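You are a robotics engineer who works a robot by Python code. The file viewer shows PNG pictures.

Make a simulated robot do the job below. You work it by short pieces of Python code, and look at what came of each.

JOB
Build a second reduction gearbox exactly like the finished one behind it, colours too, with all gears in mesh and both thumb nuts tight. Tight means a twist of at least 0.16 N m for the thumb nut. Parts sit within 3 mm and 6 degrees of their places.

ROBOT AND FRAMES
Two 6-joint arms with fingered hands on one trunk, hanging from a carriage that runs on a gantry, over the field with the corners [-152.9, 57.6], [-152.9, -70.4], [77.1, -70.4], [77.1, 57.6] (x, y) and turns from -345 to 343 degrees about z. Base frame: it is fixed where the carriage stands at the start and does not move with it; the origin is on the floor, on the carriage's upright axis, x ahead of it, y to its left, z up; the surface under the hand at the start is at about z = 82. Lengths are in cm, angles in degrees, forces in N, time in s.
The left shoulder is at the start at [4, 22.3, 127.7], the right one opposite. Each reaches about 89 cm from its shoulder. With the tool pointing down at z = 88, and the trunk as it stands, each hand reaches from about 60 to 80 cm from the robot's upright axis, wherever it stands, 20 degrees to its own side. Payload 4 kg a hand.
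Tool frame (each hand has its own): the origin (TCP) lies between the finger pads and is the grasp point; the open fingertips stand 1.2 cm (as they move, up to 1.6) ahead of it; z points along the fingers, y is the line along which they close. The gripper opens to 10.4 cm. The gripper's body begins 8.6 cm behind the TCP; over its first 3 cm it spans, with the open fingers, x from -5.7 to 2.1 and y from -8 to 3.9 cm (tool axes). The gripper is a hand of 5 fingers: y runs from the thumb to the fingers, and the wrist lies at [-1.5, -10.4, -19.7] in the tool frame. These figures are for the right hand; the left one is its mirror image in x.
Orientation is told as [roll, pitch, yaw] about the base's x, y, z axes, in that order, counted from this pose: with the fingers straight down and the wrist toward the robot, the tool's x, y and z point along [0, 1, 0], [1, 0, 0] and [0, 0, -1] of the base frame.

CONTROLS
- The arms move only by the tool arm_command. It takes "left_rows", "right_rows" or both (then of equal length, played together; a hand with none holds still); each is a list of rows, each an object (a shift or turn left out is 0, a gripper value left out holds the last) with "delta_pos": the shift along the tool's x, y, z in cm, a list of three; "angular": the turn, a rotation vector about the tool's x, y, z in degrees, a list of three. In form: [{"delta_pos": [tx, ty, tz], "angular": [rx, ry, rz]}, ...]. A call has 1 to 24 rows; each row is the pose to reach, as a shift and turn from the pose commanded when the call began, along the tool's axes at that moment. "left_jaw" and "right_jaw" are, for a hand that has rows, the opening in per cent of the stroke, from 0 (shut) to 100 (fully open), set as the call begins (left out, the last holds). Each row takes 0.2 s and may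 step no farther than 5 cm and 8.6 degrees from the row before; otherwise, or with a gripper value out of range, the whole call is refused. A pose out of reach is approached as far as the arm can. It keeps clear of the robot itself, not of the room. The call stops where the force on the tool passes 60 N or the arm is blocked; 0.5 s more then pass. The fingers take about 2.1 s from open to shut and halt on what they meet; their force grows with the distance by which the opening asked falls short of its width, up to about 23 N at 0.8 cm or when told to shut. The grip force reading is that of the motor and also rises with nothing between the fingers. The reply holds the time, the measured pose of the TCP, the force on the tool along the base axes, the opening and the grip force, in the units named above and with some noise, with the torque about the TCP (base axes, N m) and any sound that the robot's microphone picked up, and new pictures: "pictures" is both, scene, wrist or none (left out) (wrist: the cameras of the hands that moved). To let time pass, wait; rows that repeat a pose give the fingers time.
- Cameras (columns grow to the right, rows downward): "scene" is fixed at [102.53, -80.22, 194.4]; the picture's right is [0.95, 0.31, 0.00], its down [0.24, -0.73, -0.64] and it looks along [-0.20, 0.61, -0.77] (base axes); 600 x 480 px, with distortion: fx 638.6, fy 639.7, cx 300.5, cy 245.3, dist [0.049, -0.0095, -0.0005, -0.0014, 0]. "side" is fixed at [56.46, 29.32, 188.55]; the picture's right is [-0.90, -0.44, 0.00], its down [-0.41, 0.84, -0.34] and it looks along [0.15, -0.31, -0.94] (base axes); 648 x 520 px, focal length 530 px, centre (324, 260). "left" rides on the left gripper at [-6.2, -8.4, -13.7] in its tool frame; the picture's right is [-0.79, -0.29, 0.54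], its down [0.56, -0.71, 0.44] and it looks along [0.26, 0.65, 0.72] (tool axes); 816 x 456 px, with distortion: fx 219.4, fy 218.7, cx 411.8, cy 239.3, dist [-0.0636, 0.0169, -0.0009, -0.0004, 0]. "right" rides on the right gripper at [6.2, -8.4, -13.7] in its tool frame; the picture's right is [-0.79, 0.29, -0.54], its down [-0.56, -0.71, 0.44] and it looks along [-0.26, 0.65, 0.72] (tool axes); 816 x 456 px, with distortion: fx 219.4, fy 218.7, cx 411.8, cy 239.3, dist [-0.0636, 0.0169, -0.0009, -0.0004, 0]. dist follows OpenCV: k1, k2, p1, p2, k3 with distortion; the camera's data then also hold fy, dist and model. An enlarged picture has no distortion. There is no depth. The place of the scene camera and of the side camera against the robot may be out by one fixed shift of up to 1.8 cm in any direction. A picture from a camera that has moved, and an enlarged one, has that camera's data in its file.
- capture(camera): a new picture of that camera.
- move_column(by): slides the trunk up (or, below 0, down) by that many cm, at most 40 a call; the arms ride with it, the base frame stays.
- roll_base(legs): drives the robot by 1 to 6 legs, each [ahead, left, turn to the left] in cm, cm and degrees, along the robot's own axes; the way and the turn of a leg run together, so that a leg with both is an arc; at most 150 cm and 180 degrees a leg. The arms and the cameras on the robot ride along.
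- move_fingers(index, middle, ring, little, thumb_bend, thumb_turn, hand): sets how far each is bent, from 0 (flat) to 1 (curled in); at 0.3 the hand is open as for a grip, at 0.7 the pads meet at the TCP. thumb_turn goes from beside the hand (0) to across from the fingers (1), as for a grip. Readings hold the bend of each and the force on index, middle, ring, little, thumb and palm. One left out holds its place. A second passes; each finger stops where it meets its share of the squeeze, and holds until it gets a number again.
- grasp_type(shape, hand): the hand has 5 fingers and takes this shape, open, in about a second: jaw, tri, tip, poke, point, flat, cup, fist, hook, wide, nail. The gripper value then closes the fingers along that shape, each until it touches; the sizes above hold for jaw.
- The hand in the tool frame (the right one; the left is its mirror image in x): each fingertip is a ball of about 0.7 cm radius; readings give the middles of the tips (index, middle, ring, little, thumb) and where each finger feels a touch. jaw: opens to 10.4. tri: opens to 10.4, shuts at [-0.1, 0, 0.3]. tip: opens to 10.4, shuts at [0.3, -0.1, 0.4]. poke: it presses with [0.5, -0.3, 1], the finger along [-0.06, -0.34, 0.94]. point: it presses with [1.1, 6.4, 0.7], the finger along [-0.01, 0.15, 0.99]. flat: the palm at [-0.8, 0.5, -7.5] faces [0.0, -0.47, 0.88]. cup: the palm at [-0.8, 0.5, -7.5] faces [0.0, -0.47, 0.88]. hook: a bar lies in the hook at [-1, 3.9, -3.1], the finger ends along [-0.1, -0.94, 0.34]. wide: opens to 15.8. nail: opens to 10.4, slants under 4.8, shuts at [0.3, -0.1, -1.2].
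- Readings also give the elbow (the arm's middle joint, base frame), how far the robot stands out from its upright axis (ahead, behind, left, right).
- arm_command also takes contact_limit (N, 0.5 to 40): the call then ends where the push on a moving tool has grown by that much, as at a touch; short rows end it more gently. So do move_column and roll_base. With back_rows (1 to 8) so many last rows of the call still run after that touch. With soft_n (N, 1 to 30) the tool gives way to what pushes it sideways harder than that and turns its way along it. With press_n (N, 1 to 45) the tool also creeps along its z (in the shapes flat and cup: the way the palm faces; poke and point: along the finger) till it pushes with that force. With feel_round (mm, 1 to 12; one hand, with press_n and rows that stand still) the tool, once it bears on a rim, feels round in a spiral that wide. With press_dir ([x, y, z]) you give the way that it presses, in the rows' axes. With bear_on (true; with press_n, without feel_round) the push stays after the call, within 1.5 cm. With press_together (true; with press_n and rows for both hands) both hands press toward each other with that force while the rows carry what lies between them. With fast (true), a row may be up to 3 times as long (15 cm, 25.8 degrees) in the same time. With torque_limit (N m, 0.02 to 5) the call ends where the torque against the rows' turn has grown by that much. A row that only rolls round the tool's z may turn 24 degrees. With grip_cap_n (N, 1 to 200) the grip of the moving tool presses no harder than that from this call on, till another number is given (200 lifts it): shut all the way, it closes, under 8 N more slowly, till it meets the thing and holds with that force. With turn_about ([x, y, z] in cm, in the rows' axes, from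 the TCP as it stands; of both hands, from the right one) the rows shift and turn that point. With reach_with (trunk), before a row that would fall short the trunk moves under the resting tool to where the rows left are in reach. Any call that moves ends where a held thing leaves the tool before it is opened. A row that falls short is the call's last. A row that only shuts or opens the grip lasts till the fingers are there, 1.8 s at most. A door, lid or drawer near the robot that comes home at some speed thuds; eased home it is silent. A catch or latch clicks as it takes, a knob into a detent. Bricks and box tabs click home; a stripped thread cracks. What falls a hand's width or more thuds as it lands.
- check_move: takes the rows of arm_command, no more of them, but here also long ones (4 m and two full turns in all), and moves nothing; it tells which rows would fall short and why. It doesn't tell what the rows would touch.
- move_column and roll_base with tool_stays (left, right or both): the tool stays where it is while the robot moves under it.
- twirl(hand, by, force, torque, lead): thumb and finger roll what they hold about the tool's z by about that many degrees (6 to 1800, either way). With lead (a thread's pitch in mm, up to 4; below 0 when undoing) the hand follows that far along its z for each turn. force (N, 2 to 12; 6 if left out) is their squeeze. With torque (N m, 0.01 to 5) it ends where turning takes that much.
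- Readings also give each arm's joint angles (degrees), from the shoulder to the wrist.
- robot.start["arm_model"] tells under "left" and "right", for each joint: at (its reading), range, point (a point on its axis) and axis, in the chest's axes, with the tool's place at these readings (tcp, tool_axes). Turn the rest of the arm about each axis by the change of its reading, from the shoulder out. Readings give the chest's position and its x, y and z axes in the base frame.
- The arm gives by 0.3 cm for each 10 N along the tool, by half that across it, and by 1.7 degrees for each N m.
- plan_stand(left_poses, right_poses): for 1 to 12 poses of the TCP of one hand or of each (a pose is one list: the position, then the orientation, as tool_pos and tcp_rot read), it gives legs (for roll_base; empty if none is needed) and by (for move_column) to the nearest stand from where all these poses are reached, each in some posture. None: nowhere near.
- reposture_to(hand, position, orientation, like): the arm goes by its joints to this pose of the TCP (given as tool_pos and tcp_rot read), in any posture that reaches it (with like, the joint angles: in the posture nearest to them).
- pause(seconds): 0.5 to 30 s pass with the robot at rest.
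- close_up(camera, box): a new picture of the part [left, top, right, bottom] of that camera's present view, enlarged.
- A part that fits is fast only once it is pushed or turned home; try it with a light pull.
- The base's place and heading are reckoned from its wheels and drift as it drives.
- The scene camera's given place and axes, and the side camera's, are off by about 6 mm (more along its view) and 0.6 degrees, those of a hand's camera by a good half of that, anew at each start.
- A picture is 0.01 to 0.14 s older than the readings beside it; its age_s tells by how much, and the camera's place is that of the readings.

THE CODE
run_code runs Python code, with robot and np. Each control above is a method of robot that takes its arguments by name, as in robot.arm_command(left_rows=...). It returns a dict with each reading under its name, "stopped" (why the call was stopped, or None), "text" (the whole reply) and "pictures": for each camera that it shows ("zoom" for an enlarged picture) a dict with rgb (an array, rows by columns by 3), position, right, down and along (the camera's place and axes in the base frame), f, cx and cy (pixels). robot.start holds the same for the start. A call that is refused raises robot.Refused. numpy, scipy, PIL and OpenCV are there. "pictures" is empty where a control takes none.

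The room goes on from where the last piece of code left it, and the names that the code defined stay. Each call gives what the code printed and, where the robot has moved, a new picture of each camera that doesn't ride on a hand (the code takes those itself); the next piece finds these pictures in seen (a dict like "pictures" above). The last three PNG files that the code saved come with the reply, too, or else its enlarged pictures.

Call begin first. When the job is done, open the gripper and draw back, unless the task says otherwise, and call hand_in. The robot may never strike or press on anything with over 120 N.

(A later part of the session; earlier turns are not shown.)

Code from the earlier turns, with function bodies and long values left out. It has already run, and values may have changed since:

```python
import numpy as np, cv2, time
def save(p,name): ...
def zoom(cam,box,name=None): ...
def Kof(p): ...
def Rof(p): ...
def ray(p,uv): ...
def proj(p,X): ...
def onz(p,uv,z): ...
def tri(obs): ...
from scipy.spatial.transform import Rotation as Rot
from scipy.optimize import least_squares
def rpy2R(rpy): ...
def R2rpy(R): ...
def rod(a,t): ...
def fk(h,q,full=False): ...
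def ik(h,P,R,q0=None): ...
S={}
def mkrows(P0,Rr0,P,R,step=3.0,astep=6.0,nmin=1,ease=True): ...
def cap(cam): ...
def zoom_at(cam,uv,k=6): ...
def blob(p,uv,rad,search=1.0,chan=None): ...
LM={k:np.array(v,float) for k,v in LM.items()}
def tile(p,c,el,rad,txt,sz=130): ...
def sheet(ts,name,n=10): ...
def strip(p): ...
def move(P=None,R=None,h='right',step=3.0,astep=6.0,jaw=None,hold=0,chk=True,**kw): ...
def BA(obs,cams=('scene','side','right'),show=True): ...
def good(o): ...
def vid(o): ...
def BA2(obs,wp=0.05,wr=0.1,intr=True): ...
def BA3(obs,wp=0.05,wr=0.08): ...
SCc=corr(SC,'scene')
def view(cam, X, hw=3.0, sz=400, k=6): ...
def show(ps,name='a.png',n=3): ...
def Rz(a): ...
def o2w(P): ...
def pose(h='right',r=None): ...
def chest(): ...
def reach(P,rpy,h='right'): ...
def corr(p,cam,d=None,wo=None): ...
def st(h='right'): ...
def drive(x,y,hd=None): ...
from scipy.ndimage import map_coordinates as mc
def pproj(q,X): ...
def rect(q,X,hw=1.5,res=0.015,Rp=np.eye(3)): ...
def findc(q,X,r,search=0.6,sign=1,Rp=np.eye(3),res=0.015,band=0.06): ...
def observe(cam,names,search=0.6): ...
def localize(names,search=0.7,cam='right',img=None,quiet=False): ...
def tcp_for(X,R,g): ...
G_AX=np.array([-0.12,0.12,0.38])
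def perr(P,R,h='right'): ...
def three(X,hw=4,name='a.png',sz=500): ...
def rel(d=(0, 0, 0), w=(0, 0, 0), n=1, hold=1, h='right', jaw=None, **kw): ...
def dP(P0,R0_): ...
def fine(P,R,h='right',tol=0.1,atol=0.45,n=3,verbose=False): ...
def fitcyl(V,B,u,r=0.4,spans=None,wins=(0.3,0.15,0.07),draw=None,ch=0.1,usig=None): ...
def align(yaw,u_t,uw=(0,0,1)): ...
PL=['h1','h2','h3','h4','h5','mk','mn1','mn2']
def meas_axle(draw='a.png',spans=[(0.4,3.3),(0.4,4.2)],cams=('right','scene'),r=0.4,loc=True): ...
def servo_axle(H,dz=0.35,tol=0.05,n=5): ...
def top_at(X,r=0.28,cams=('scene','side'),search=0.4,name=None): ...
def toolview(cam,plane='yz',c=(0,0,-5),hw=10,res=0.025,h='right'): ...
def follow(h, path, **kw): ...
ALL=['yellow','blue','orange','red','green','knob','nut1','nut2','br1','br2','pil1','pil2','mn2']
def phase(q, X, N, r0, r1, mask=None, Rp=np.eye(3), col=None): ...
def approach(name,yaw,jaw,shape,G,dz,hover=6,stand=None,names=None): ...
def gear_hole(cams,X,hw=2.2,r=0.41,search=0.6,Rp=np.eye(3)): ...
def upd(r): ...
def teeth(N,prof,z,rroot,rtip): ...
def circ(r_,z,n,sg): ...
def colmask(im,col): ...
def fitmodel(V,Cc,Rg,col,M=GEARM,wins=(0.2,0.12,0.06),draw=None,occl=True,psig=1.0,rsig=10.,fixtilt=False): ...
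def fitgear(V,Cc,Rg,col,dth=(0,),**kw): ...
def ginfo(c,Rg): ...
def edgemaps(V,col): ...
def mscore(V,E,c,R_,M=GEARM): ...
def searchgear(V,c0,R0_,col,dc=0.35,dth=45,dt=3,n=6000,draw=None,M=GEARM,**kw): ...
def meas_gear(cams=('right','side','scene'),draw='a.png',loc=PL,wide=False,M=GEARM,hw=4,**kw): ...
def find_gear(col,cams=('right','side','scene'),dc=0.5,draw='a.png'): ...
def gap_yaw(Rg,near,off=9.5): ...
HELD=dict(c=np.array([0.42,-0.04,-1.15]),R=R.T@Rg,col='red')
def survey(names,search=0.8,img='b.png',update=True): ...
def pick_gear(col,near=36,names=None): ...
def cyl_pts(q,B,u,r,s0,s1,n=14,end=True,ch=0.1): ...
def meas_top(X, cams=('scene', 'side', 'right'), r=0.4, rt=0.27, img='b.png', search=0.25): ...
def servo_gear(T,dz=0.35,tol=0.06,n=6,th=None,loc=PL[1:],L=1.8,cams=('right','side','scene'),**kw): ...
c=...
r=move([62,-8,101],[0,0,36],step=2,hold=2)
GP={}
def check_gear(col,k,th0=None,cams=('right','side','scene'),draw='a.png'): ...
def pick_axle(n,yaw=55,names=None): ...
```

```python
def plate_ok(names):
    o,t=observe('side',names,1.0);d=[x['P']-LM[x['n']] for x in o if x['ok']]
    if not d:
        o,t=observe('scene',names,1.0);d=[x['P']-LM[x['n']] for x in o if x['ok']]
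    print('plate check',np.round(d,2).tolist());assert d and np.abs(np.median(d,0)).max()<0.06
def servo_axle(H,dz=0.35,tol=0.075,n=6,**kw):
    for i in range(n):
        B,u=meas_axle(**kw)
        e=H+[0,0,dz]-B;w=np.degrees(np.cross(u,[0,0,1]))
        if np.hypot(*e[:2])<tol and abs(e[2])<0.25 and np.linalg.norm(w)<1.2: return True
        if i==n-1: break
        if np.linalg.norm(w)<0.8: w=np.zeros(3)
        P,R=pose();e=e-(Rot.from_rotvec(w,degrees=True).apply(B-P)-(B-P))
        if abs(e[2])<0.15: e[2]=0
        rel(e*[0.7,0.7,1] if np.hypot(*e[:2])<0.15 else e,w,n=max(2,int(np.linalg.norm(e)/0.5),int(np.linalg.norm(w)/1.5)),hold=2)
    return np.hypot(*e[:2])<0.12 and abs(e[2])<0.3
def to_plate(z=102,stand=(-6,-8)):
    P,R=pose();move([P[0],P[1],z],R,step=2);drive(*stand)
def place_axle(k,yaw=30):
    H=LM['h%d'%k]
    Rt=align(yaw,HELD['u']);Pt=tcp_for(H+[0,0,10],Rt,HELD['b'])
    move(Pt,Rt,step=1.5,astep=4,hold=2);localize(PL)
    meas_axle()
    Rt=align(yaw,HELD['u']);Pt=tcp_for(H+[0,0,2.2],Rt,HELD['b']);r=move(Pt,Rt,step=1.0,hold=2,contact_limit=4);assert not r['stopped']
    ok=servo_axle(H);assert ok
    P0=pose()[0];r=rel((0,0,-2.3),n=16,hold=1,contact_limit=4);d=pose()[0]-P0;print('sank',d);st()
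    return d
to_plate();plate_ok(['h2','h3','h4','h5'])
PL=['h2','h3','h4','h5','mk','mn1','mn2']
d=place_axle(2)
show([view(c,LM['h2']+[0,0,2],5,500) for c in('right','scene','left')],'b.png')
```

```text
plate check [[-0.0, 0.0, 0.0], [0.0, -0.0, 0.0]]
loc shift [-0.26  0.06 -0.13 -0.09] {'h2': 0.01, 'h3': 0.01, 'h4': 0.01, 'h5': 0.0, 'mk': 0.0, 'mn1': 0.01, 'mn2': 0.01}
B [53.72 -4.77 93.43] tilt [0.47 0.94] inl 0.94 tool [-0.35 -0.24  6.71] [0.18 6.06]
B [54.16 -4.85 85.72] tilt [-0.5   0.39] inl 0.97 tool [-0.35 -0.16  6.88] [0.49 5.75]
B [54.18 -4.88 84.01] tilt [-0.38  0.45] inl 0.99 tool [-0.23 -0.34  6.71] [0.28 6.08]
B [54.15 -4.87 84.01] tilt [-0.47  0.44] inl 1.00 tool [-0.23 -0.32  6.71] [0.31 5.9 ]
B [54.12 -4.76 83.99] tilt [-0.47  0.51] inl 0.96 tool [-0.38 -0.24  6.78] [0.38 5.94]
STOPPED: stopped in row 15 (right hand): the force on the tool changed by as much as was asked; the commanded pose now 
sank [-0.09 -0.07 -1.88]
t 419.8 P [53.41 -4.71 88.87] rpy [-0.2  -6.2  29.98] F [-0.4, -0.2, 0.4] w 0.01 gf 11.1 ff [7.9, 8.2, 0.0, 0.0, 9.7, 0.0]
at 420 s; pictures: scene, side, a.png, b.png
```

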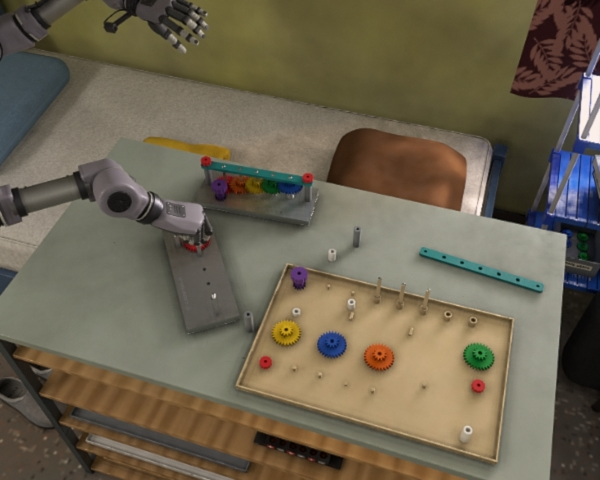

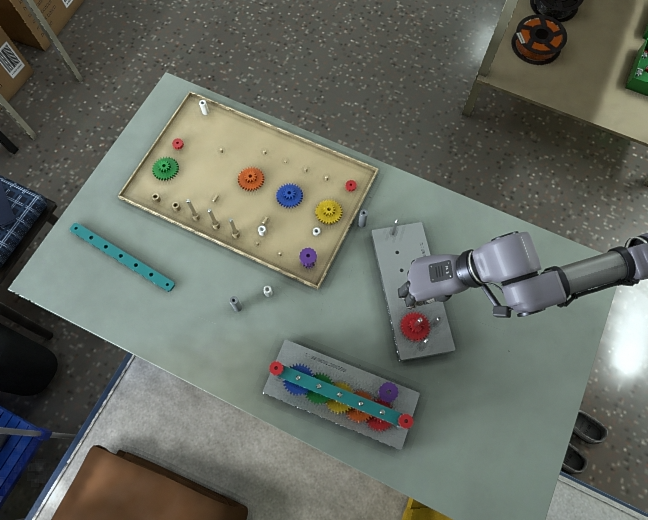

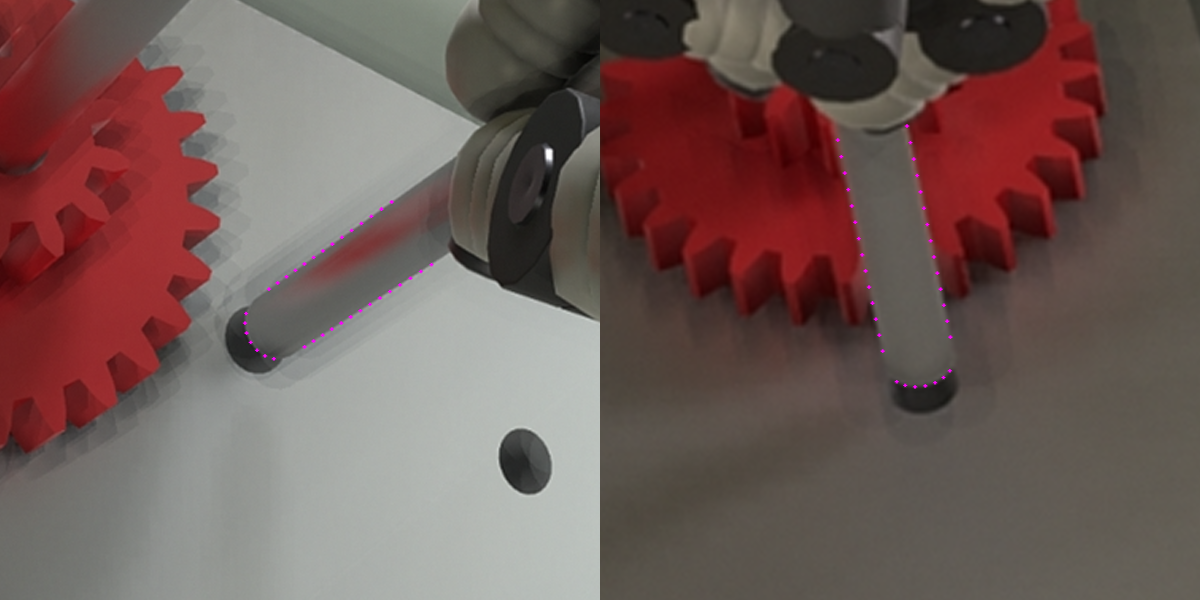

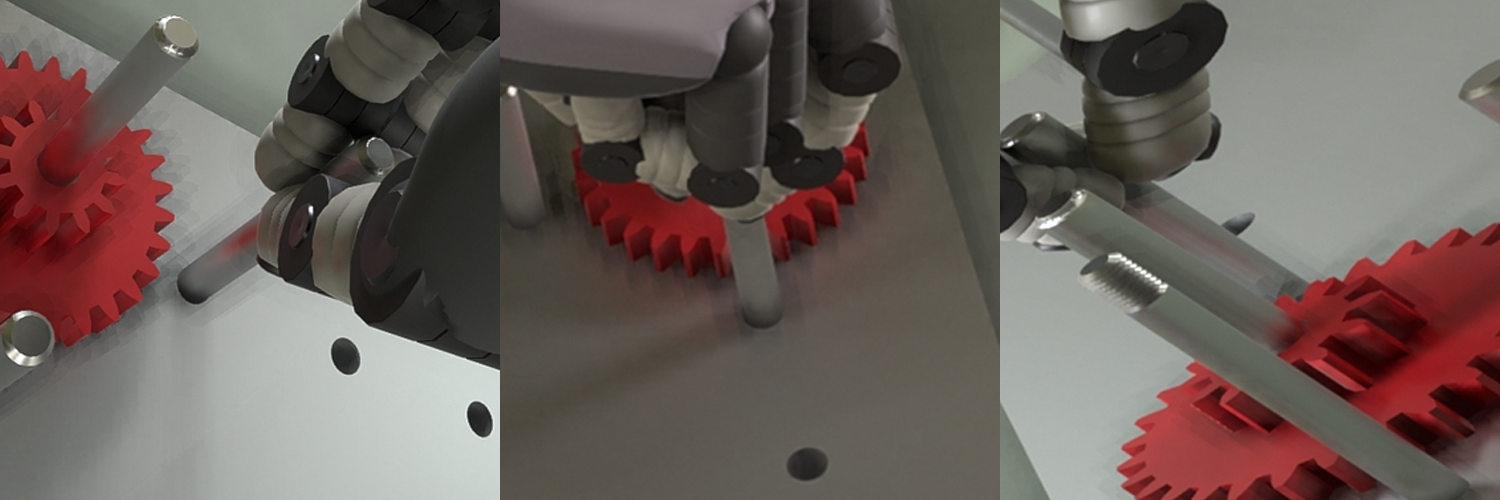

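```python
def release_axle(k):
    r=rel(jaw=22,hold=5);r=rel((0,0,3),n=4,hold=0);r=rel((0,0,4),n=2,hold=0)
    move([63,-8,101],[0,0,36],step=2,hold=2);localize(PL)
    LM['ax%d'%k]=meas_top(LM['h%d'%k]+[0,0,6.6],img='c.png')
release_axle(2);PL.remove('h2')
print('tray rim',[onz(SCc,u,83.0) for u in [(289,265),(237,386),(516,319),(499,462)]])
def hover(name,yaw,jaw,shape,G,dz,hz=5,stand=None,names=None,search=1.0):
    X=LM[name];names=[n for n in (names or ALL) if n!=name]
    if S['right_shape']!=shape: upd(robot.grasp_type(shape=shape,hand='right'))
    C,_=chest();move([C[0]+65,C[1]+0,101],[0,0,yaw],jaw=jaw)
    drive(*(stand or (X[0]-64,X[1]+0)))
    Rp=rpy2R([0,0,yaw]);Pg=tcp_for(X+[0,0,dz],Rp,G)
    move(Pg+[0,0,hz+4],Rp,step=2,hold=2);localize(names)
    ob=[];ts=[]
    for c in('right','side','scene'):
        o,t=observe(c,[name],search);ob+=[x['P'] for x in o if x['ok']];ts+=t
    sheet(ts,'c.png',len(ts));print(name,'seen at',np.round(np.array(ob)-X,2).tolist());assert ob
    LM[name]=X=np.median(ob,0);Pg=tcp_for(X+[0,0,dz],Rp,G)
    move(Pg+[0,0,hz],Rp,step=1.5,hold=2);localize(names,search=0.4);fine(Pg+[0,0,hz],Rp)
    return Pg,Rp
G_S=np.array([0.42,-0.08,-0.25])
Pg,Rp=hover('s1',12,26,'nail',G_S,-0.88,hz=3);st();print(S['right_fingertips'])
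V=three(LM['s1'],8)
```

```text
loc shift [ 0.18 -0.05 -0.01  0.15] {'h3': 0.0, 'h4': 0.0, 'h5': 0.0, 'mk': 0.0, 'mn1': 0.01, 'mn2': 0.02}
top [[-0.02, 0.02], [0.0, -0.01], [0.0, -0.01]] (array([54.11, -4.79, 90.24]), [0.0, 0.01, 0.01])
tray rim [array([73.61, -0.93, 83.  ]), array([ 73.43, -31.65,  83.  ]), array([122.51,  -0.18,  83.  ]), array([122.6, -31.2,  83. ])]
loc shift [0.08 0.01 0.03 0.03] {'green': 0.01, 'knob': 0.01, 'nut1': 0.0, 'br1': 0.01, 'br2': 0.0, 'pil1': 0.01, 'pil2': 0.01}
s1 seen at [[-0.0, -0.01, 0.0], [0.0, -0.0, 0.0], [-0.0, -0.01, 0.0]]
loc shift [ 0.07  0.14 -0.01 -0.01] {'green': 0.01, 'knob': 0.02, 'nut1': 0.02, 'nut2': 0.01, 'br1': 0.03, 'br2': 0.01}
t 435.3 P [ 79.21 -12.36  84.82] rpy [ 0.2  -0.2  11.94] F [0.1, -0.1, -0.7] w 2.68 gf 0.1 ff [0.1, 0.1, 0.1, 0.1, 0.1, 0.1]
[[0.84, 1.95, -1.21], [-0.92, -0.37, -4.72], [-2.61, -0.69, -5.48], [-4.2, -0.89, -6.14], [0.04, -2.22, -1.38]]
at 435 s; pictures: scene, side, c.png, a.png
```

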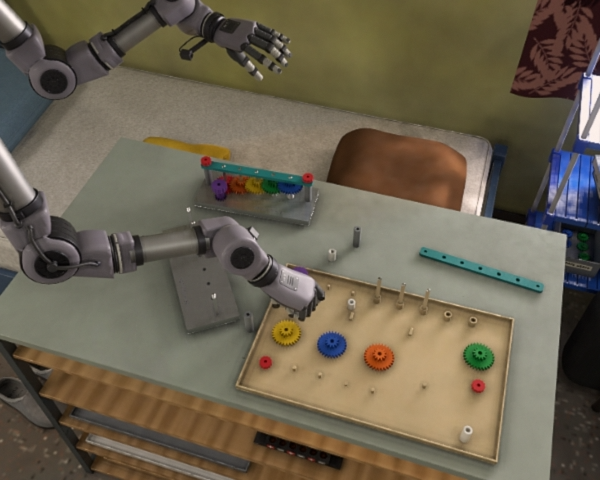

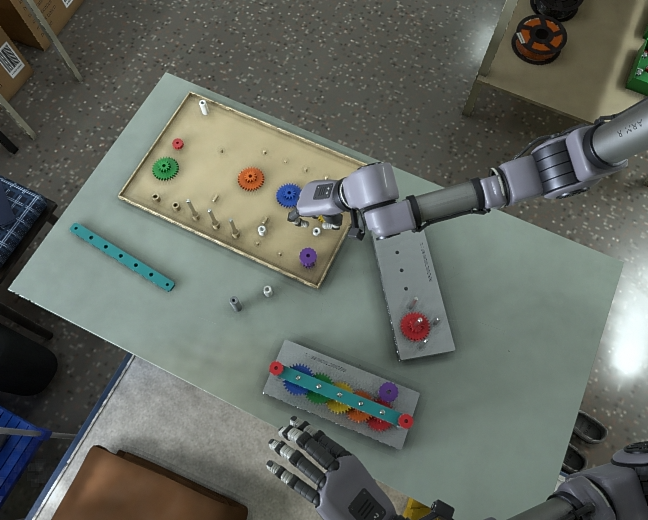

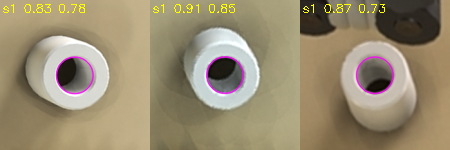

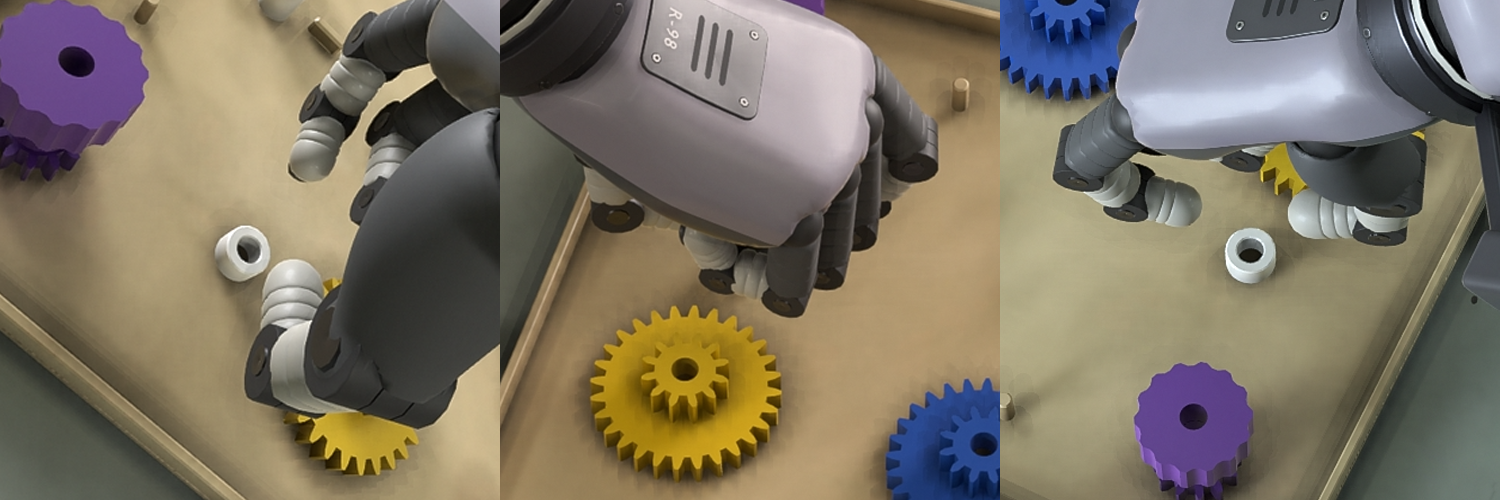

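```python
r=rel(jaw=23,hold=3);print(S['right_width'],S['right_fingertips'])
r=move(Pg+[0,0,0.6],Rp,step=0.5,hold=2,contact_limit=3);localize(ALL,search=0.4);fine(Pg+[0,0,0.6],Rp)
r=rel((0,0,-0.35),n=3,hold=6,press_n=3);st();print(S.get('right_touch'))
assert abs(pose()[0][2]-81.8)<0.35
r=rel(jaw=0,hold=8,press_n=3,grip_cap_n=5);st();print(S['right_fingertips'],S.get('right_touch'))
r=rel((0,0,1.6),n=3,hold=3);st();print(S['right_fingertips'],S.get('right_touch'))
localize(ALL,search=0.4);P,R=pose()
V=[view(c,P+R@[0.4,-0.1,-0.7],2.5,600) for c in('right','side','left')];show(V)
```

```text
2.33 [[0.79, 1.84, -1.24], [-0.92, -0.37, -4.72], [-2.61, -0.69, -5.48], [-4.2, -0.89, -6.14], [0.04, -1.94, -1.34]]
loc shift [-0.05 -0.11  0.04  0.11] {'green': 0.01, 'knob': 0.01, 'nut1': 0.02, 'nut2': 0.03, 'br1': 0.03, 'br2': 0.03}
t 441.3 P [ 79.05 -12.25  81.87] rpy [ 0.2  -0.2  12.05] F [-0.9, -1.7, 3.4] w 2.37 gf 0.0 ff [1.3, 0.1, 0.0, 0.0, 1.9, 0.0]
[[0.96, 1.5, -0.43], None, None, None, [0.5, -1.51, -0.47]]
t 443.3 P [ 79.05 -12.28  81.71] rpy [ 0.2  -0.2  12.05] F [-1.3, -0.3, 3.6] w 1.22 gf 4.8 ff [5.0, 0.1, 0.0, 0.0, 6.1, 0.0]
[[0.66, 1.17, -1.18], [-0.93, -0.28, -5.57], [-2.71, -0.68, -6.29], [-4.1, -0.8, -6.86], [0.05, -1.54, -1.37]] [[0.58, 0.67, -1.11], None, None, None, [0.28, -1.05, -1.11]]
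t 444.6 P [ 79.02 -12.26  83.28] rpy [ 0.1  -0.2  12.05] F [-0.5, -1.0, -0.1] w 1.13 gf 5.0 ff [3.5, 0.0, 0.0, 0.1, 3.5, 0.0]
[[0.66, 1.17, -1.18], [-0.93, -0.28, -5.57], [-2.71, -0.68, -6.29], [-4.1, -0.8, -6.86], [-0.02, -1.41, -1.23]] [[0.49, 0.52, -1.21], None, None, None, [0.28, -0.9, -1.24]]
loc shift [ 0.03  0.07 -0.04 -0.1 ] {'green': 0.0, 'knob': 0.01, 'nut1': 0.01, 'nut2': 0.0, 'br1': 0.01, 'br2': 0.01, 'pil2': 0.01}
at 445 s; pictures: scene, side, a.png
```

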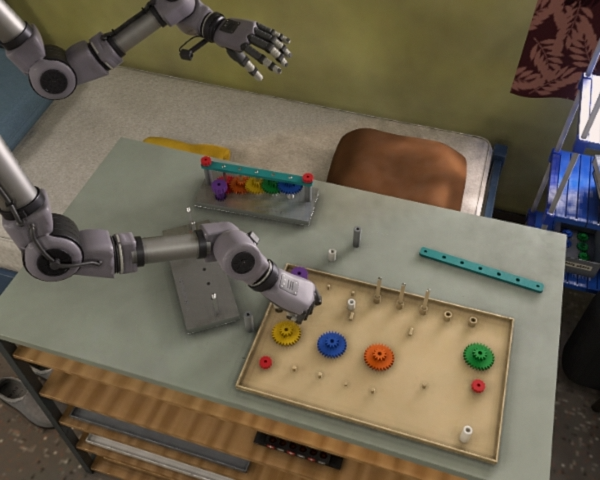

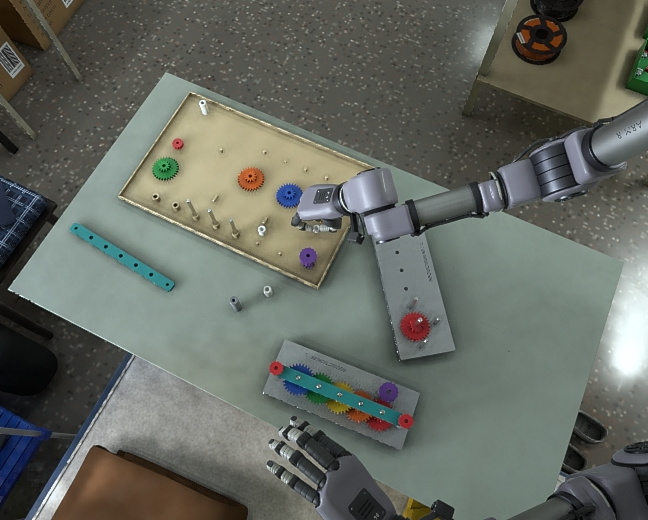

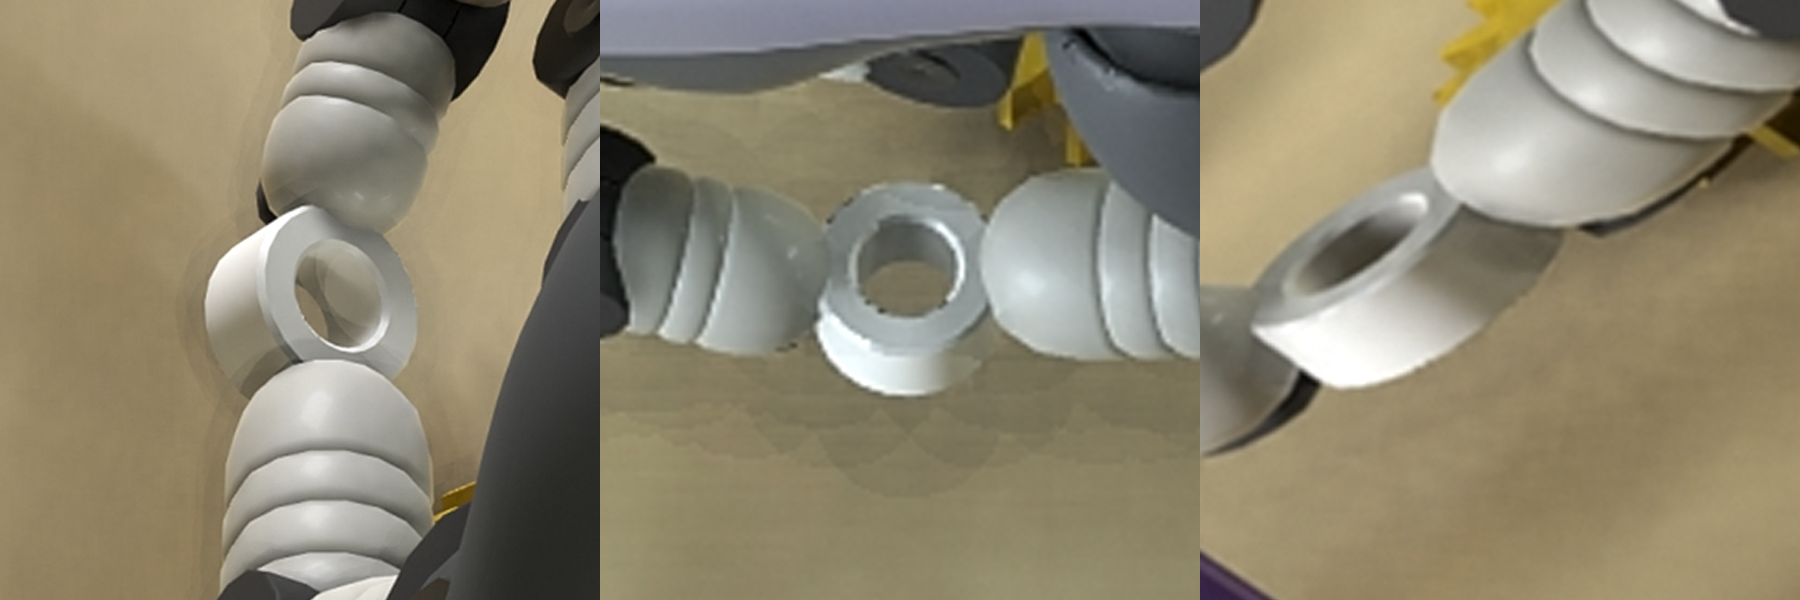

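```python
def tube_pts(q,c,u,ro,ri,L,smin=0.12,top=True):
    v=c-q['position'];a=np.cross(u,v);a/=np.linalg.norm(a);b=np.cross(a,u);X=[];T=[]
    def arc(r_,z,ts):
        d=np.outer(np.cos(ts),-b)+np.outer(np.sin(ts),a);X.append(c+z*u+r_*d);T.append(np.cross(u,d))
    if top:
        arc(ro-0.02,-0.02,np.linspace(0,2*np.pi,28,endpoint=False));arc(ri+0.02,-0.02,np.linspace(0,2*np.pi,22,endpoint=False))
    arc(ro-0.02,-L+0.02,np.linspace(-1.35,1.35,15))
    s=np.linspace(smin,L-0.12,max(3,int((L-smin)/0.15)))
    for sg in(1,-1): X.append(c-np.outer(s,u)+sg*ro*a);T.append(np.tile(u,(len(s),1)))
    return np.vstack(X),np.vstack(T)
def edgemaps2(V):
    E=[]
    for q in V:
        g=cv2.GaussianBlur(q['rgb'].astype(np.float32),(0,0),2.0);gx=cv2.Sobel(g,cv2.CV_32F,1,0)/8;gy=cv2.Sobel(g,cv2.CV_32F,0,1)/8
        a=(gx*gx).sum(2);b=(gy*gy).sum(2);c=(gx*gy).sum(2);m=a+b+2.0
        E.append([cv2.GaussianBlur(x,(0,0),1.5) for x in((a-b)/m,2*c/m)])
    return E
def fittube(V,c0,u0,ro,ri,L,dc=0.25,dt=12,n=2500,draw='a.png',**kw):
    E=edgemaps2(V);rng=np.random.default_rng(2);c0=np.array(c0,float);u0=np.array(u0,float)
    def mk(x):
        u=Rot.from_rotvec([x[3],x[4],0],degrees=True).apply(u0);return c0+x[:3]+(u-u0)*min(L/2,0.6),u
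    def score(x):
        s=0
        for q,(e1,e2) in zip(V,E):
            X,T=tube_pts(q,*mk(x),ro,ri,L,**kw);uv=pproj(q,X);t=pproj(q,X+0.01*T)-uv;t/=np.linalg.norm(t,axis=1)[:,None]+1e-9
            i=np.clip(uv.round().astype(int),0,e1.shape[0]-1)
            s+=np.mean(-e1[i[:,1],i[:,0]]*(t[:,0]**2-t[:,1]**2)-e2[i[:,1],i[:,0]]*2*t[:,0]*t[:,1])
        return s/len(V)
    sg=np.array([dc,dc,dc,dt,dt]);xs=rng.uniform(-1,1,(n,5))*sg;xs[0]=0;sc=np.array([score(x) for x in xs])
    for s_ in[1,0.6,0.35]:
        top=xs[np.argsort(-sc)[:15]];new=(top[:,None,:]+rng.normal(size=(15,30,5))*np.minimum(sg,[.05,.05,.05,2.5/max(L,1),2.5/max(L,1)])*s_).reshape(-1,5)
        xs=np.vstack([top,new]);sc=np.array([score(x) for x in xs])
    x=xs[sc.argmax()];G=[cv2.GaussianBlur(q['rgb'].astype(np.float32),(0,0),1.2) for q in V]
    for win in(0.07,0.05):
        obs=[]
        for q,g in zip(V,G):
            X,T=tube_pts(q,*mk(x),ro,ri,L,**kw);uv=pproj(q,X);t=pproj(q,X+0.01*T)-uv;t/=np.linalg.norm(t,axis=1)[:,None]+1e-9;nv=np.c_[-t[:,1],t[:,0]]
            ppc=q['f']/((c0-q['position'])@q['along']);ts=np.linspace(-win,win,41)*ppc
            pr=np.stack([mc(g[...,k],[uv[:,1,None]+nv[:,1,None]*ts,uv[:,0,None]+nv[:,0,None]*ts],order=1,mode='nearest') for k in range(3)],-1)
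            dv=np.linalg.norm(np.gradient(pr,axis=1),axis=2)/(ts[1]-ts[0]);k=dv.argmax(1)
            obs.append((uv+nv*ts[k][:,None],nv,ppc,np.clip(dv.max(1)/4,0,1)*(k>0)*(k<40)))
        x0=x.copy()
        def res(x): return np.concatenate([np.sum((pproj(q,tube_pts(q,*mk(x),ro,ri,L,**kw)[0])-pt)*nv,1)/ppc/0.015*w for q,(pt,nv,ppc,w) in zip(V,obs)]+[(x-x0)/[.3,.3,.3,10,10]])
        x=least_squares(res,x,loss='cauchy',f_scale=1.5).x
    c,u=mk(x)
    if draw:
        ims=[]
        for q in V:
            im=q['rgb'].copy()
            for a in pproj(q,tube_pts(q,c,u,ro,ri,L,**kw)[0]): cv2.circle(im,(int(a[0]*16),int(a[1]*16)),22,(255,0,255),-1,cv2.LINE_AA,4)
            ims.append(im)
        show(ims,draw)
    return c,u,score(x)
def meas_tube(cams=('right','side'),loc=None,wide=False,draw='a.png',**kw):
    if loc: localize(loc,quiet=True,search=0.4)
    P,R=pose();c0=P+R@HELD['c'];u0=R@HELD['u'];L=HELD['L'];V=[view(k,c0-u0*L/2,max(2.2,L*0.55+1.2),600) for k in cams]
    a=dict(dc=0.3,dt=15 if L<2 else 8,n=3000) if wide else dict(dc=0.15,dt=4 if L<2 else 2.5,n=500);a.update(kw)
    c,u,sc=fittube(V,c0,u0,HELD['ro'],HELD['ri'],L,draw=draw,**a)
    HELD.update(c=R.T@(c-P),u=R.T@u)
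    print('top',c,'tilt',np.degrees(u[:2]),'sc %.2f'%sc,'tool',HELD['c'],np.degrees(HELD['u'][:2]));return c,u
HELD=dict(c=np.array([0.35,-0.15,-1.1]),u=np.array([0,0,-1.]),L=0.9,ro=0.8,ri=0.42)
c,u=meas_tube(wide=True,draw='b.png')
r=upd(robot.pause(seconds=20));c,u=meas_tube(wide=True);st();print(S.get('right_touch'))
```

```text
top [ 78.83 -11.92  84.44] tilt [0.19 0.96] sc 0.49 tool [ 0.31 -0.15 -1.19] [1.   0.58]
top [ 78.83 -11.94  84.36] tilt [1.06 0.77] sc 0.47 tool [ 0.29 -0.17 -1.12] [0.63 1.39]
t 464.6 P [ 79.06 -12.19  83.24] rpy [ 0.1  -0.2  11.95] F [0.6, -0.8, 0.2] w 1.09 gf 5.2 ff [4.7, 0.1, 0.1, 0.1, 4.7, 0.0]
[[0.48, 0.53, -1.14], None, None, None, [0.14, -0.93, -1.28]]
at 465 s; pictures: scene, side, b.png, a.png
```

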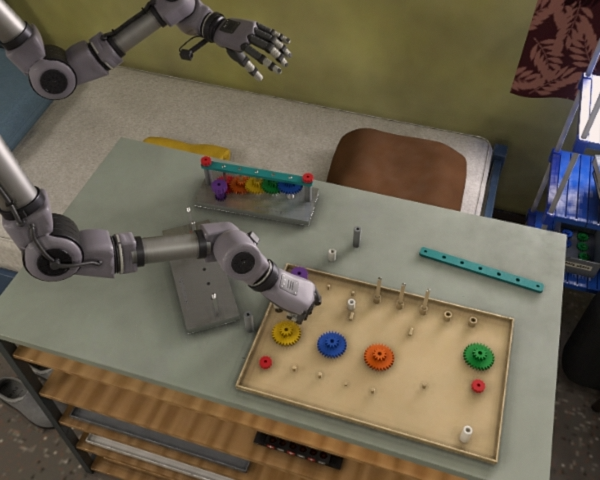

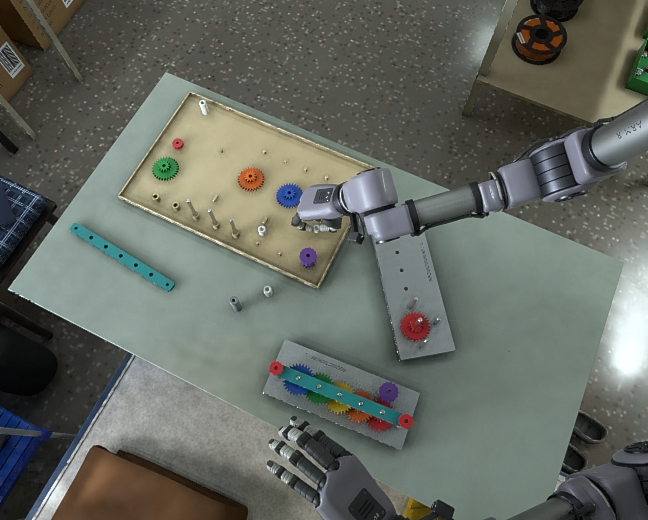

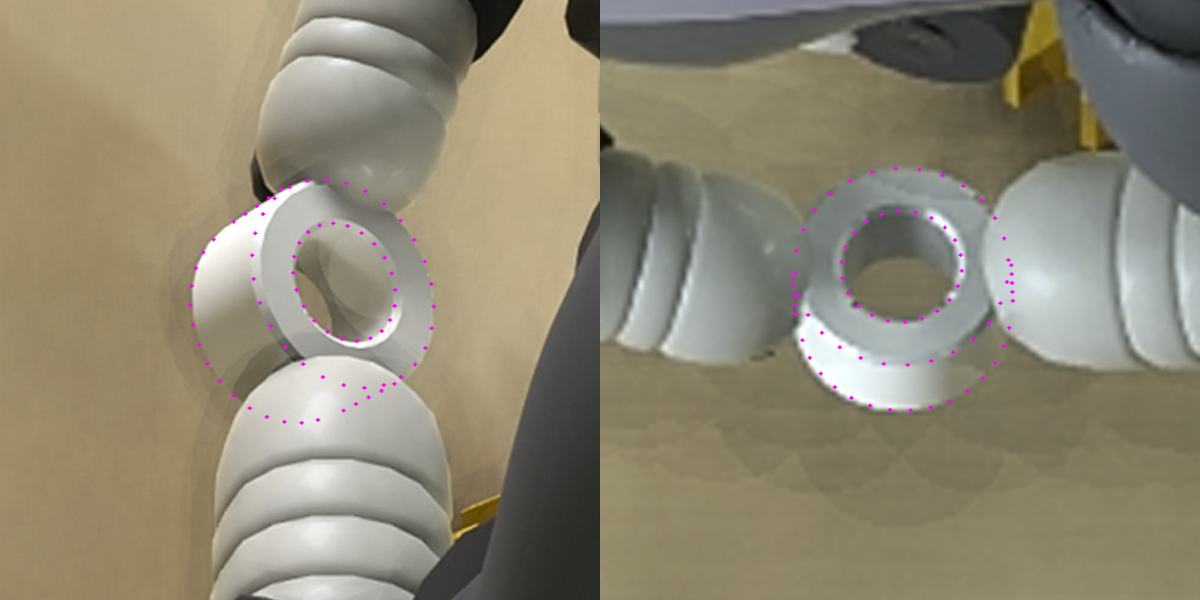

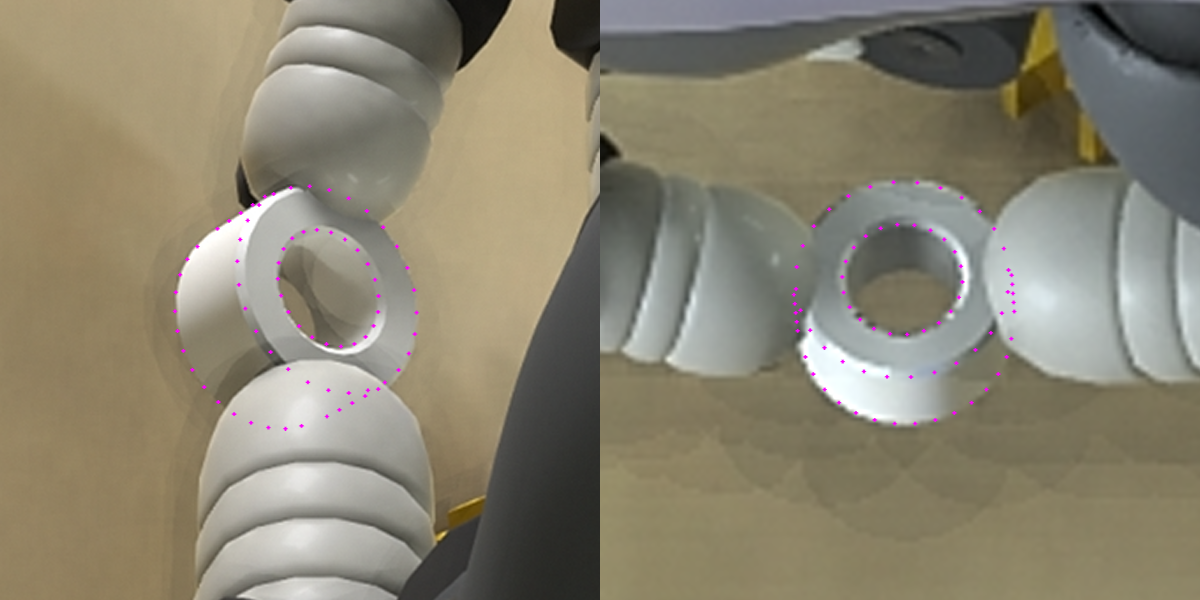

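```python
def servo_tube(T,dz=0.35,tol=0.075,n=6,atol=1.6,**kw):
    for i in range(n):
        c,u=meas_tube(loc=PL,**kw);B=c-HELD['L']*u
        e=T+[0,0,dz]-B;w=np.degrees(np.cross(u,[0,0,1]));print('   e',e,'w',w)
        if np.hypot(*e[:2])<tol and abs(e[2])<0.25 and np.linalg.norm(w)<atol: return True
        if i==n-1: break
        if np.linalg.norm(w)<atol*0.7: w=np.zeros(3)
        P,R=pose();e=e-(Rot.from_rotvec(w,degrees=True).apply(B-P)-(B-P))
        if abs(e[2])<0.15: e[2]=0
        rel(e*[0.7,0.7,1] if np.hypot(*e[:2])<0.15 else e,w,n=max(2,int(np.linalg.norm(e)/0.5),int(np.linalg.norm(w)/1.5)),hold=2)
    return np.hypot(*e[:2])<0.12 and abs(e[2])<0.3
to_plate(z=96);plate_ok(['h3','h4','h5','mk'][:3])
Rt=align(0,HELD['u']);Pt=tcp_for(LM['ax2']+[0,0,0.9+1.5],Rt,HELD['c'])
move(Pt+[0,0,2.5],Rt,step=1.5,astep=4,hold=2);localize(PL);move(Pt,Rt,step=0.8,hold=2)
ok=servo_tube(LM['ax2'],atol=2.5);print(ok)
if ok:
    P0=pose()[0];r=rel((0,0,-1.0),n=8,hold=2,contact_limit=2.5);print(pose()[0]-P0);st();c,u=meas_tube(loc=PL)
```

```text
plate check [[0.0, -0.0, 0.0], [0.0, -0.0, 0.0]]
loc shift [-0.21  0.17  0.09 -0.1 ] {'h3': 0.01, 'mk': 0.01, 'mn2': 0.0}
top [54.04 -5.04 92.46] tilt [-1.17  0.43] sc 0.53 tool [ 0.37 -0.12 -1.11] [0.83 0.53]
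   e [ 0.04  0.26 -1.  ] w [ 0.43  1.17 -0.  ]
top [54.08 -4.83 91.51] tilt [-1.15  0.95] sc 0.37 tool [ 0.29 -0.19 -1.09] [1.35 0.56]
   e [ 0.    0.06 -0.04] w [ 0.95  1.15 -0.  ]
True
[ 0.01 -0.08 -1.1 ]
t 474.2 P [54.32 -5.2  89.32] rpy [ 0.4  -1.7   0.07] F [-1.0, 1.6, 0.6] w 1.06 gf 4.9 ff [4.8, 0.1, 0.0, 0.0, 4.9, 0.0]
top [54.11 -4.79 90.52] tilt [-0.67 -0.82] sc 0.51 tool [ 0.26 -0.18 -1.12] [-0.42  1.03]
at 474 s; pictures: scene, side, a.png
```

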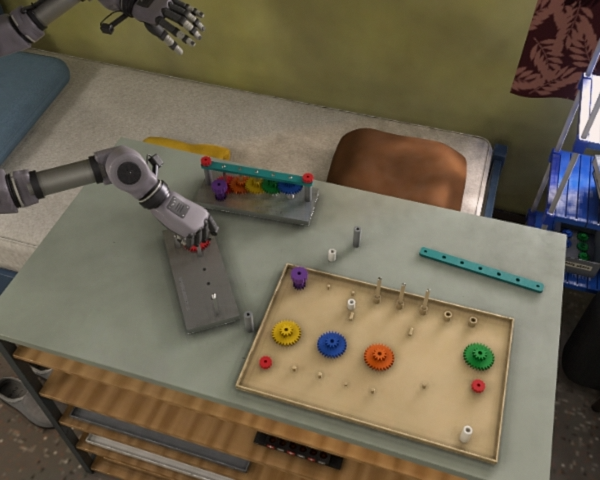

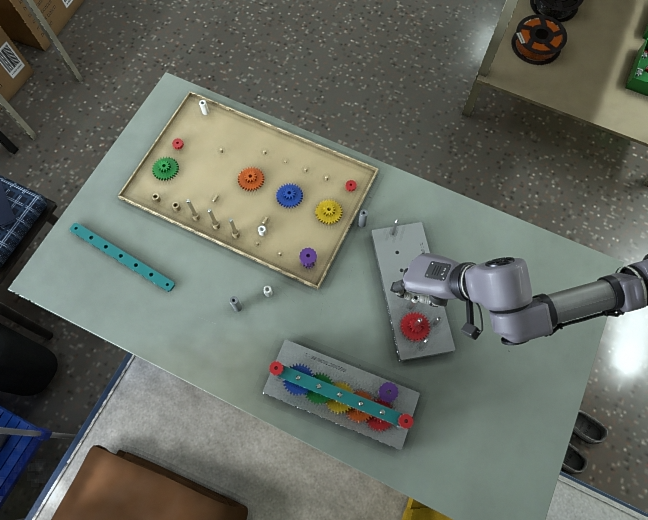

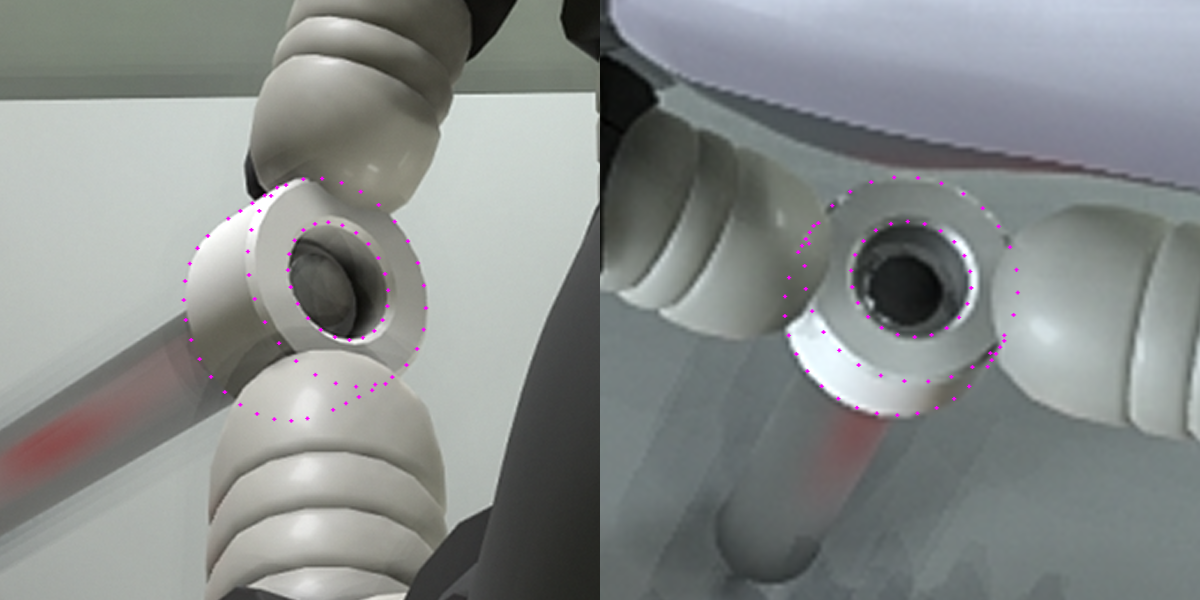

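```python
def screw(X,d=(0,0,0),w=(0,0,0),n=8,hold=1,h='right',jaw=None,**kw):
    P,R=pose(h);rows=[]
    for i in range(1,n+1):
        Q=Rot.from_rotvec(np.array(w,float)*i/n,degrees=True);Pn=np.array(X)+Q.apply(P-X)+np.array(d,float)*i/n
        rows.append(dict(delta_pos=(R.T@(Pn-P)).tolist(),angular=(R.T@np.array(w,float)*i/n).tolist()))
    a={h+'_rows':rows+[rows[-1]]*hold}
    if jaw is not None: a[h+'_jaw']=jaw
    return upd(robot.arm_command(**a,**kw))
r=rel((0,0,-1.0),n=5,hold=0,contact_limit=3)
if not r['stopped']: r=screw(c,(0,0,-0.5),(0,0,30),n=12,hold=1,contact_limit=3)
st()
if not r['stopped']:
    P,R=pose();cz=(P+R@HELD['c'])[2];r=rel((0,0,85.6-cz),n=12,hold=1,contact_limit=3);st()
show([view(k,LM['h2']+[0,0,2],4.5,600) for k in('right','scene','left')],'b.png')
```

```text
t 478.5 P [54.23 -5.   87.95] rpy [ 0.9  -2.2  29.94] F [0.8, -0.2, -0.4] w 1.06 gf 4.8 ff [4.8, 0.0, 0.0, 0.1, 4.8, 0.0]
t 481.2 P [54.45 -4.81 84.5 ] rpy [ 1.   -2.1  29.84] F [1.0, 1.3, 0.4] w 1.07 gf 4.8 ff [6.1, 0.0, 0.0, 0.0, 4.4, 0.0]
at 481 s; pictures: scene, side, b.png
```

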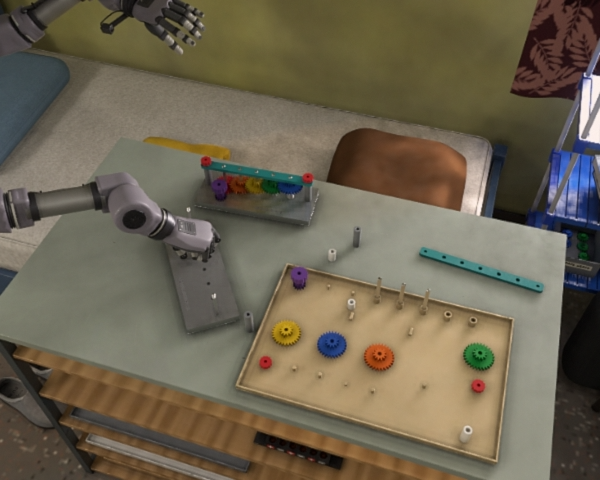

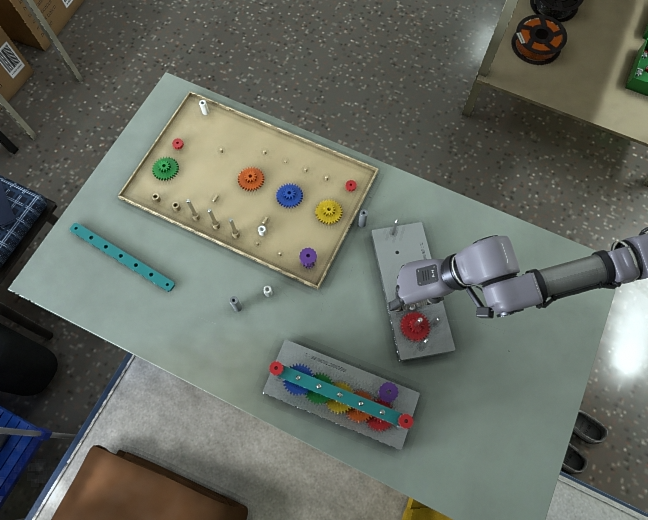

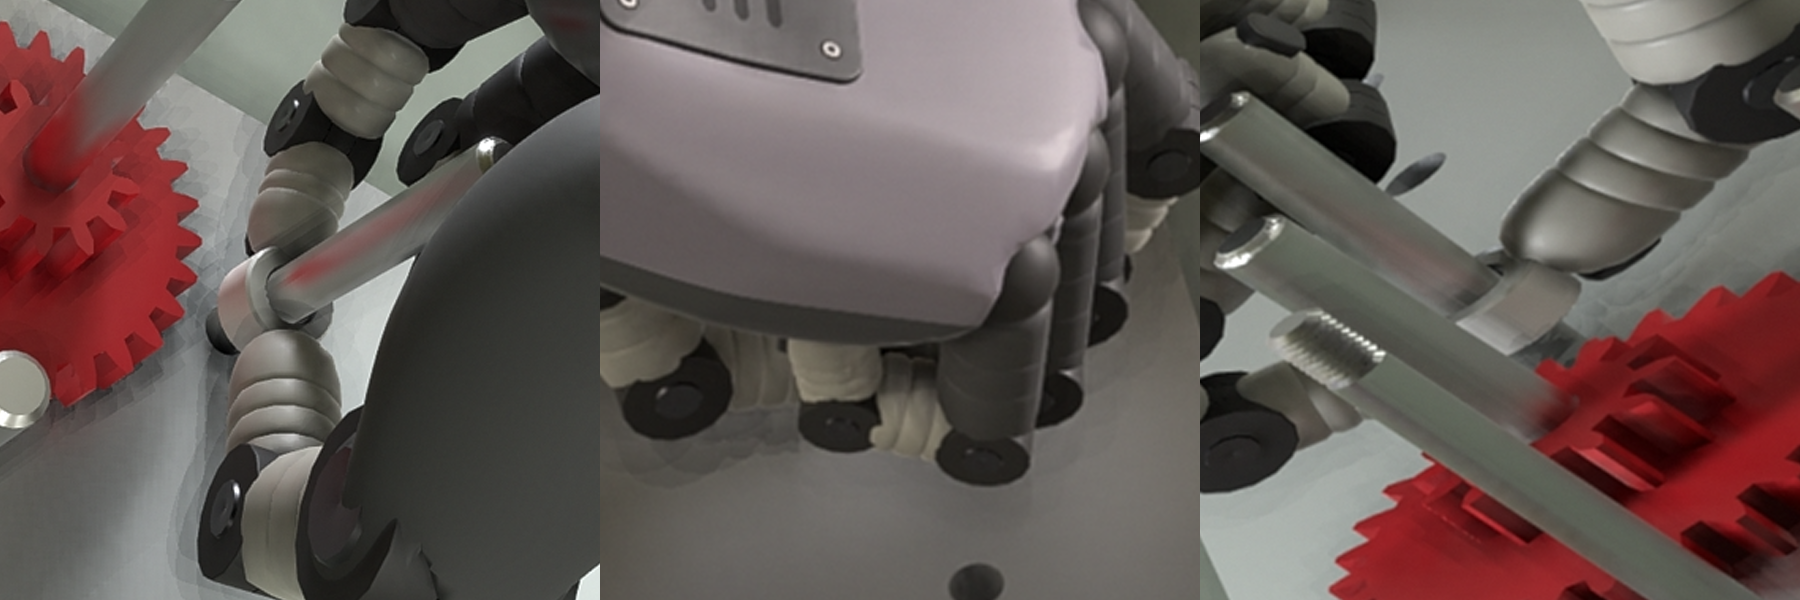

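```python
def let_go(jaw,up=8,side=0.25):
    r=rel(jaw=jaw,hold=5);P,R=pose();r=rel(-side*R[:,0],n=1,hold=0)
    r=rel((0,0,up),n=12,hold=0,contact_limit=4);assert not r['stopped']
    P,R=pose();move([P[0],P[1],max(98,P[2])],R,step=2)
    move([63,-8,101],[0,0,36],step=2,hold=2);localize(PL)
def check_spacer(k):
    L=0.9*(k-1);X=LM['h%d'%k]+[0,0,L];V=[view(c,X-[0,0,L/2],max(2.2,L*0.55+1.2),500) for c in('right','side','scene')]
    c,u,sc=fittube(V,X,[0,0,1.],0.8,0.42,L,dc=0.15,dt=1,n=600,draw='b.png');print('spacer off',c-X,np.degrees(u[:2]),round(sc,2))
    LM['ax%d'%k]=meas_top(LM['h%d'%k]+[0,0,6.6],img=None)
let_go(22);check_spacer(2)
def go_gear(col,near=36):
    X=LM[col]
    if S['right_shape']!='nail': upd(robot.grasp_type(shape='nail',hand='right'))
    C,_=chest();move([C[0]+65,C[1]+0,101],[0,0,near],jaw=36)
    drive(X[0]-64,X[1]+0);move(X+[0,0,10],[0,0,near],step=2,hold=2);localize([n for n in ALL if n!=col])
    move(X+[0,0,6],[0,0,near],step=2,hold=2)
    return pick_gear(col,near)
c,Rg=go_gear('orange')
```

```text
loc shift [ 0.08 -0.09 -0.02  0.01] {'h3': 0.0, 'h4': 0.0, 'h5': 0.0, 'mk': 0.01, 'mn1': 0.0, 'mn2': 0.0}
spacer off [-0.02 -0.02  0.  ] [-0.56 -2.21] 0.68
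top [[-0.01, 0.02], [0.01, -0.01], [0.0, 0.0]] (array([54.11, -4.78, 90.24]), [0.0, 0.0, 0.0])
loc shift [ 0.22 -0.16  0.    0.  ] {'blue': 0.01, 'br1': 0.0, 'br2': 0.02, 'pil2': 0.01}
loc shift [-0.09  0.16 -0.09  0.01] {'blue': 0.0, 'br1': 0.0, 'br2': 0.02, 'pil2': 0.01}
hole [ 97.8  -17.02  83.82] 0.93
c [ 97.81 -17.03  83.82] tilt [-0.14 -0.07] th 0.47 inl 0.99 sc 673
loc shift [ 0.   -0.17  0.01 -0.12] {'blue': 0.0, 'br1': 0.01, 'br2': 0.02}
loc shift [-0.09  0.04 -0.04  0.04] {'blue': 0.01, 'br1': 0.01, 'br2': 0.01}
t 504.5 P [ 98.24 -17.22  82.45] rpy [-0.   -0.2  35.98] F [-0.1, -0.2, 4.0] w 3.75 gf 0.1 ff [3.0, 0.0, 0.0, 0.0, 0.9, 0.0]
[[1.22, 2.06, -0.56], None, None, None, [0.59, -2.31, -0.51]]
t 506.5 P [ 98.21 -17.24  82.42] rpy [ 0.   -0.1  35.98] F [-1.2, -0.7, 2.8] w 2.09 gf 7.7 ff [9.4, 0.0, 0.0, 0.0, 9.9, 0.1]
[[0.72, 1.47, -1.17], [-0.99, -0.44, -5.67], [-2.61, -0.72, -6.26], [-4.24, -0.92, -6.81], [0.06, -1.97, -1.3]] [[0.6, 1.27, -0.78], None, None, None, [0.14, -1.6, -1.12]]
t 508.1 P [ 98.14 -17.31  84.36] rpy [-0.1  -0.1  35.98] F [0.5, -0.6, 0.7] w 2.05 gf 7.7 ff [7.8, 0.0, 0.0, 0.0, 8.2, 0.1]
[[0.49, 1.17, -1.03], None, None, None, [0.1, -1.48, -1.08]]
c [ 97.83 -17.17  85.73] tilt [0.4  0.96] th 2.68 inl 0.95 sc 289 tool [ 0.29 -0.21 -1.23] [0.44 0.98]
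at 508 s; pictures: scene, side, b.png, c.png, a.png
```

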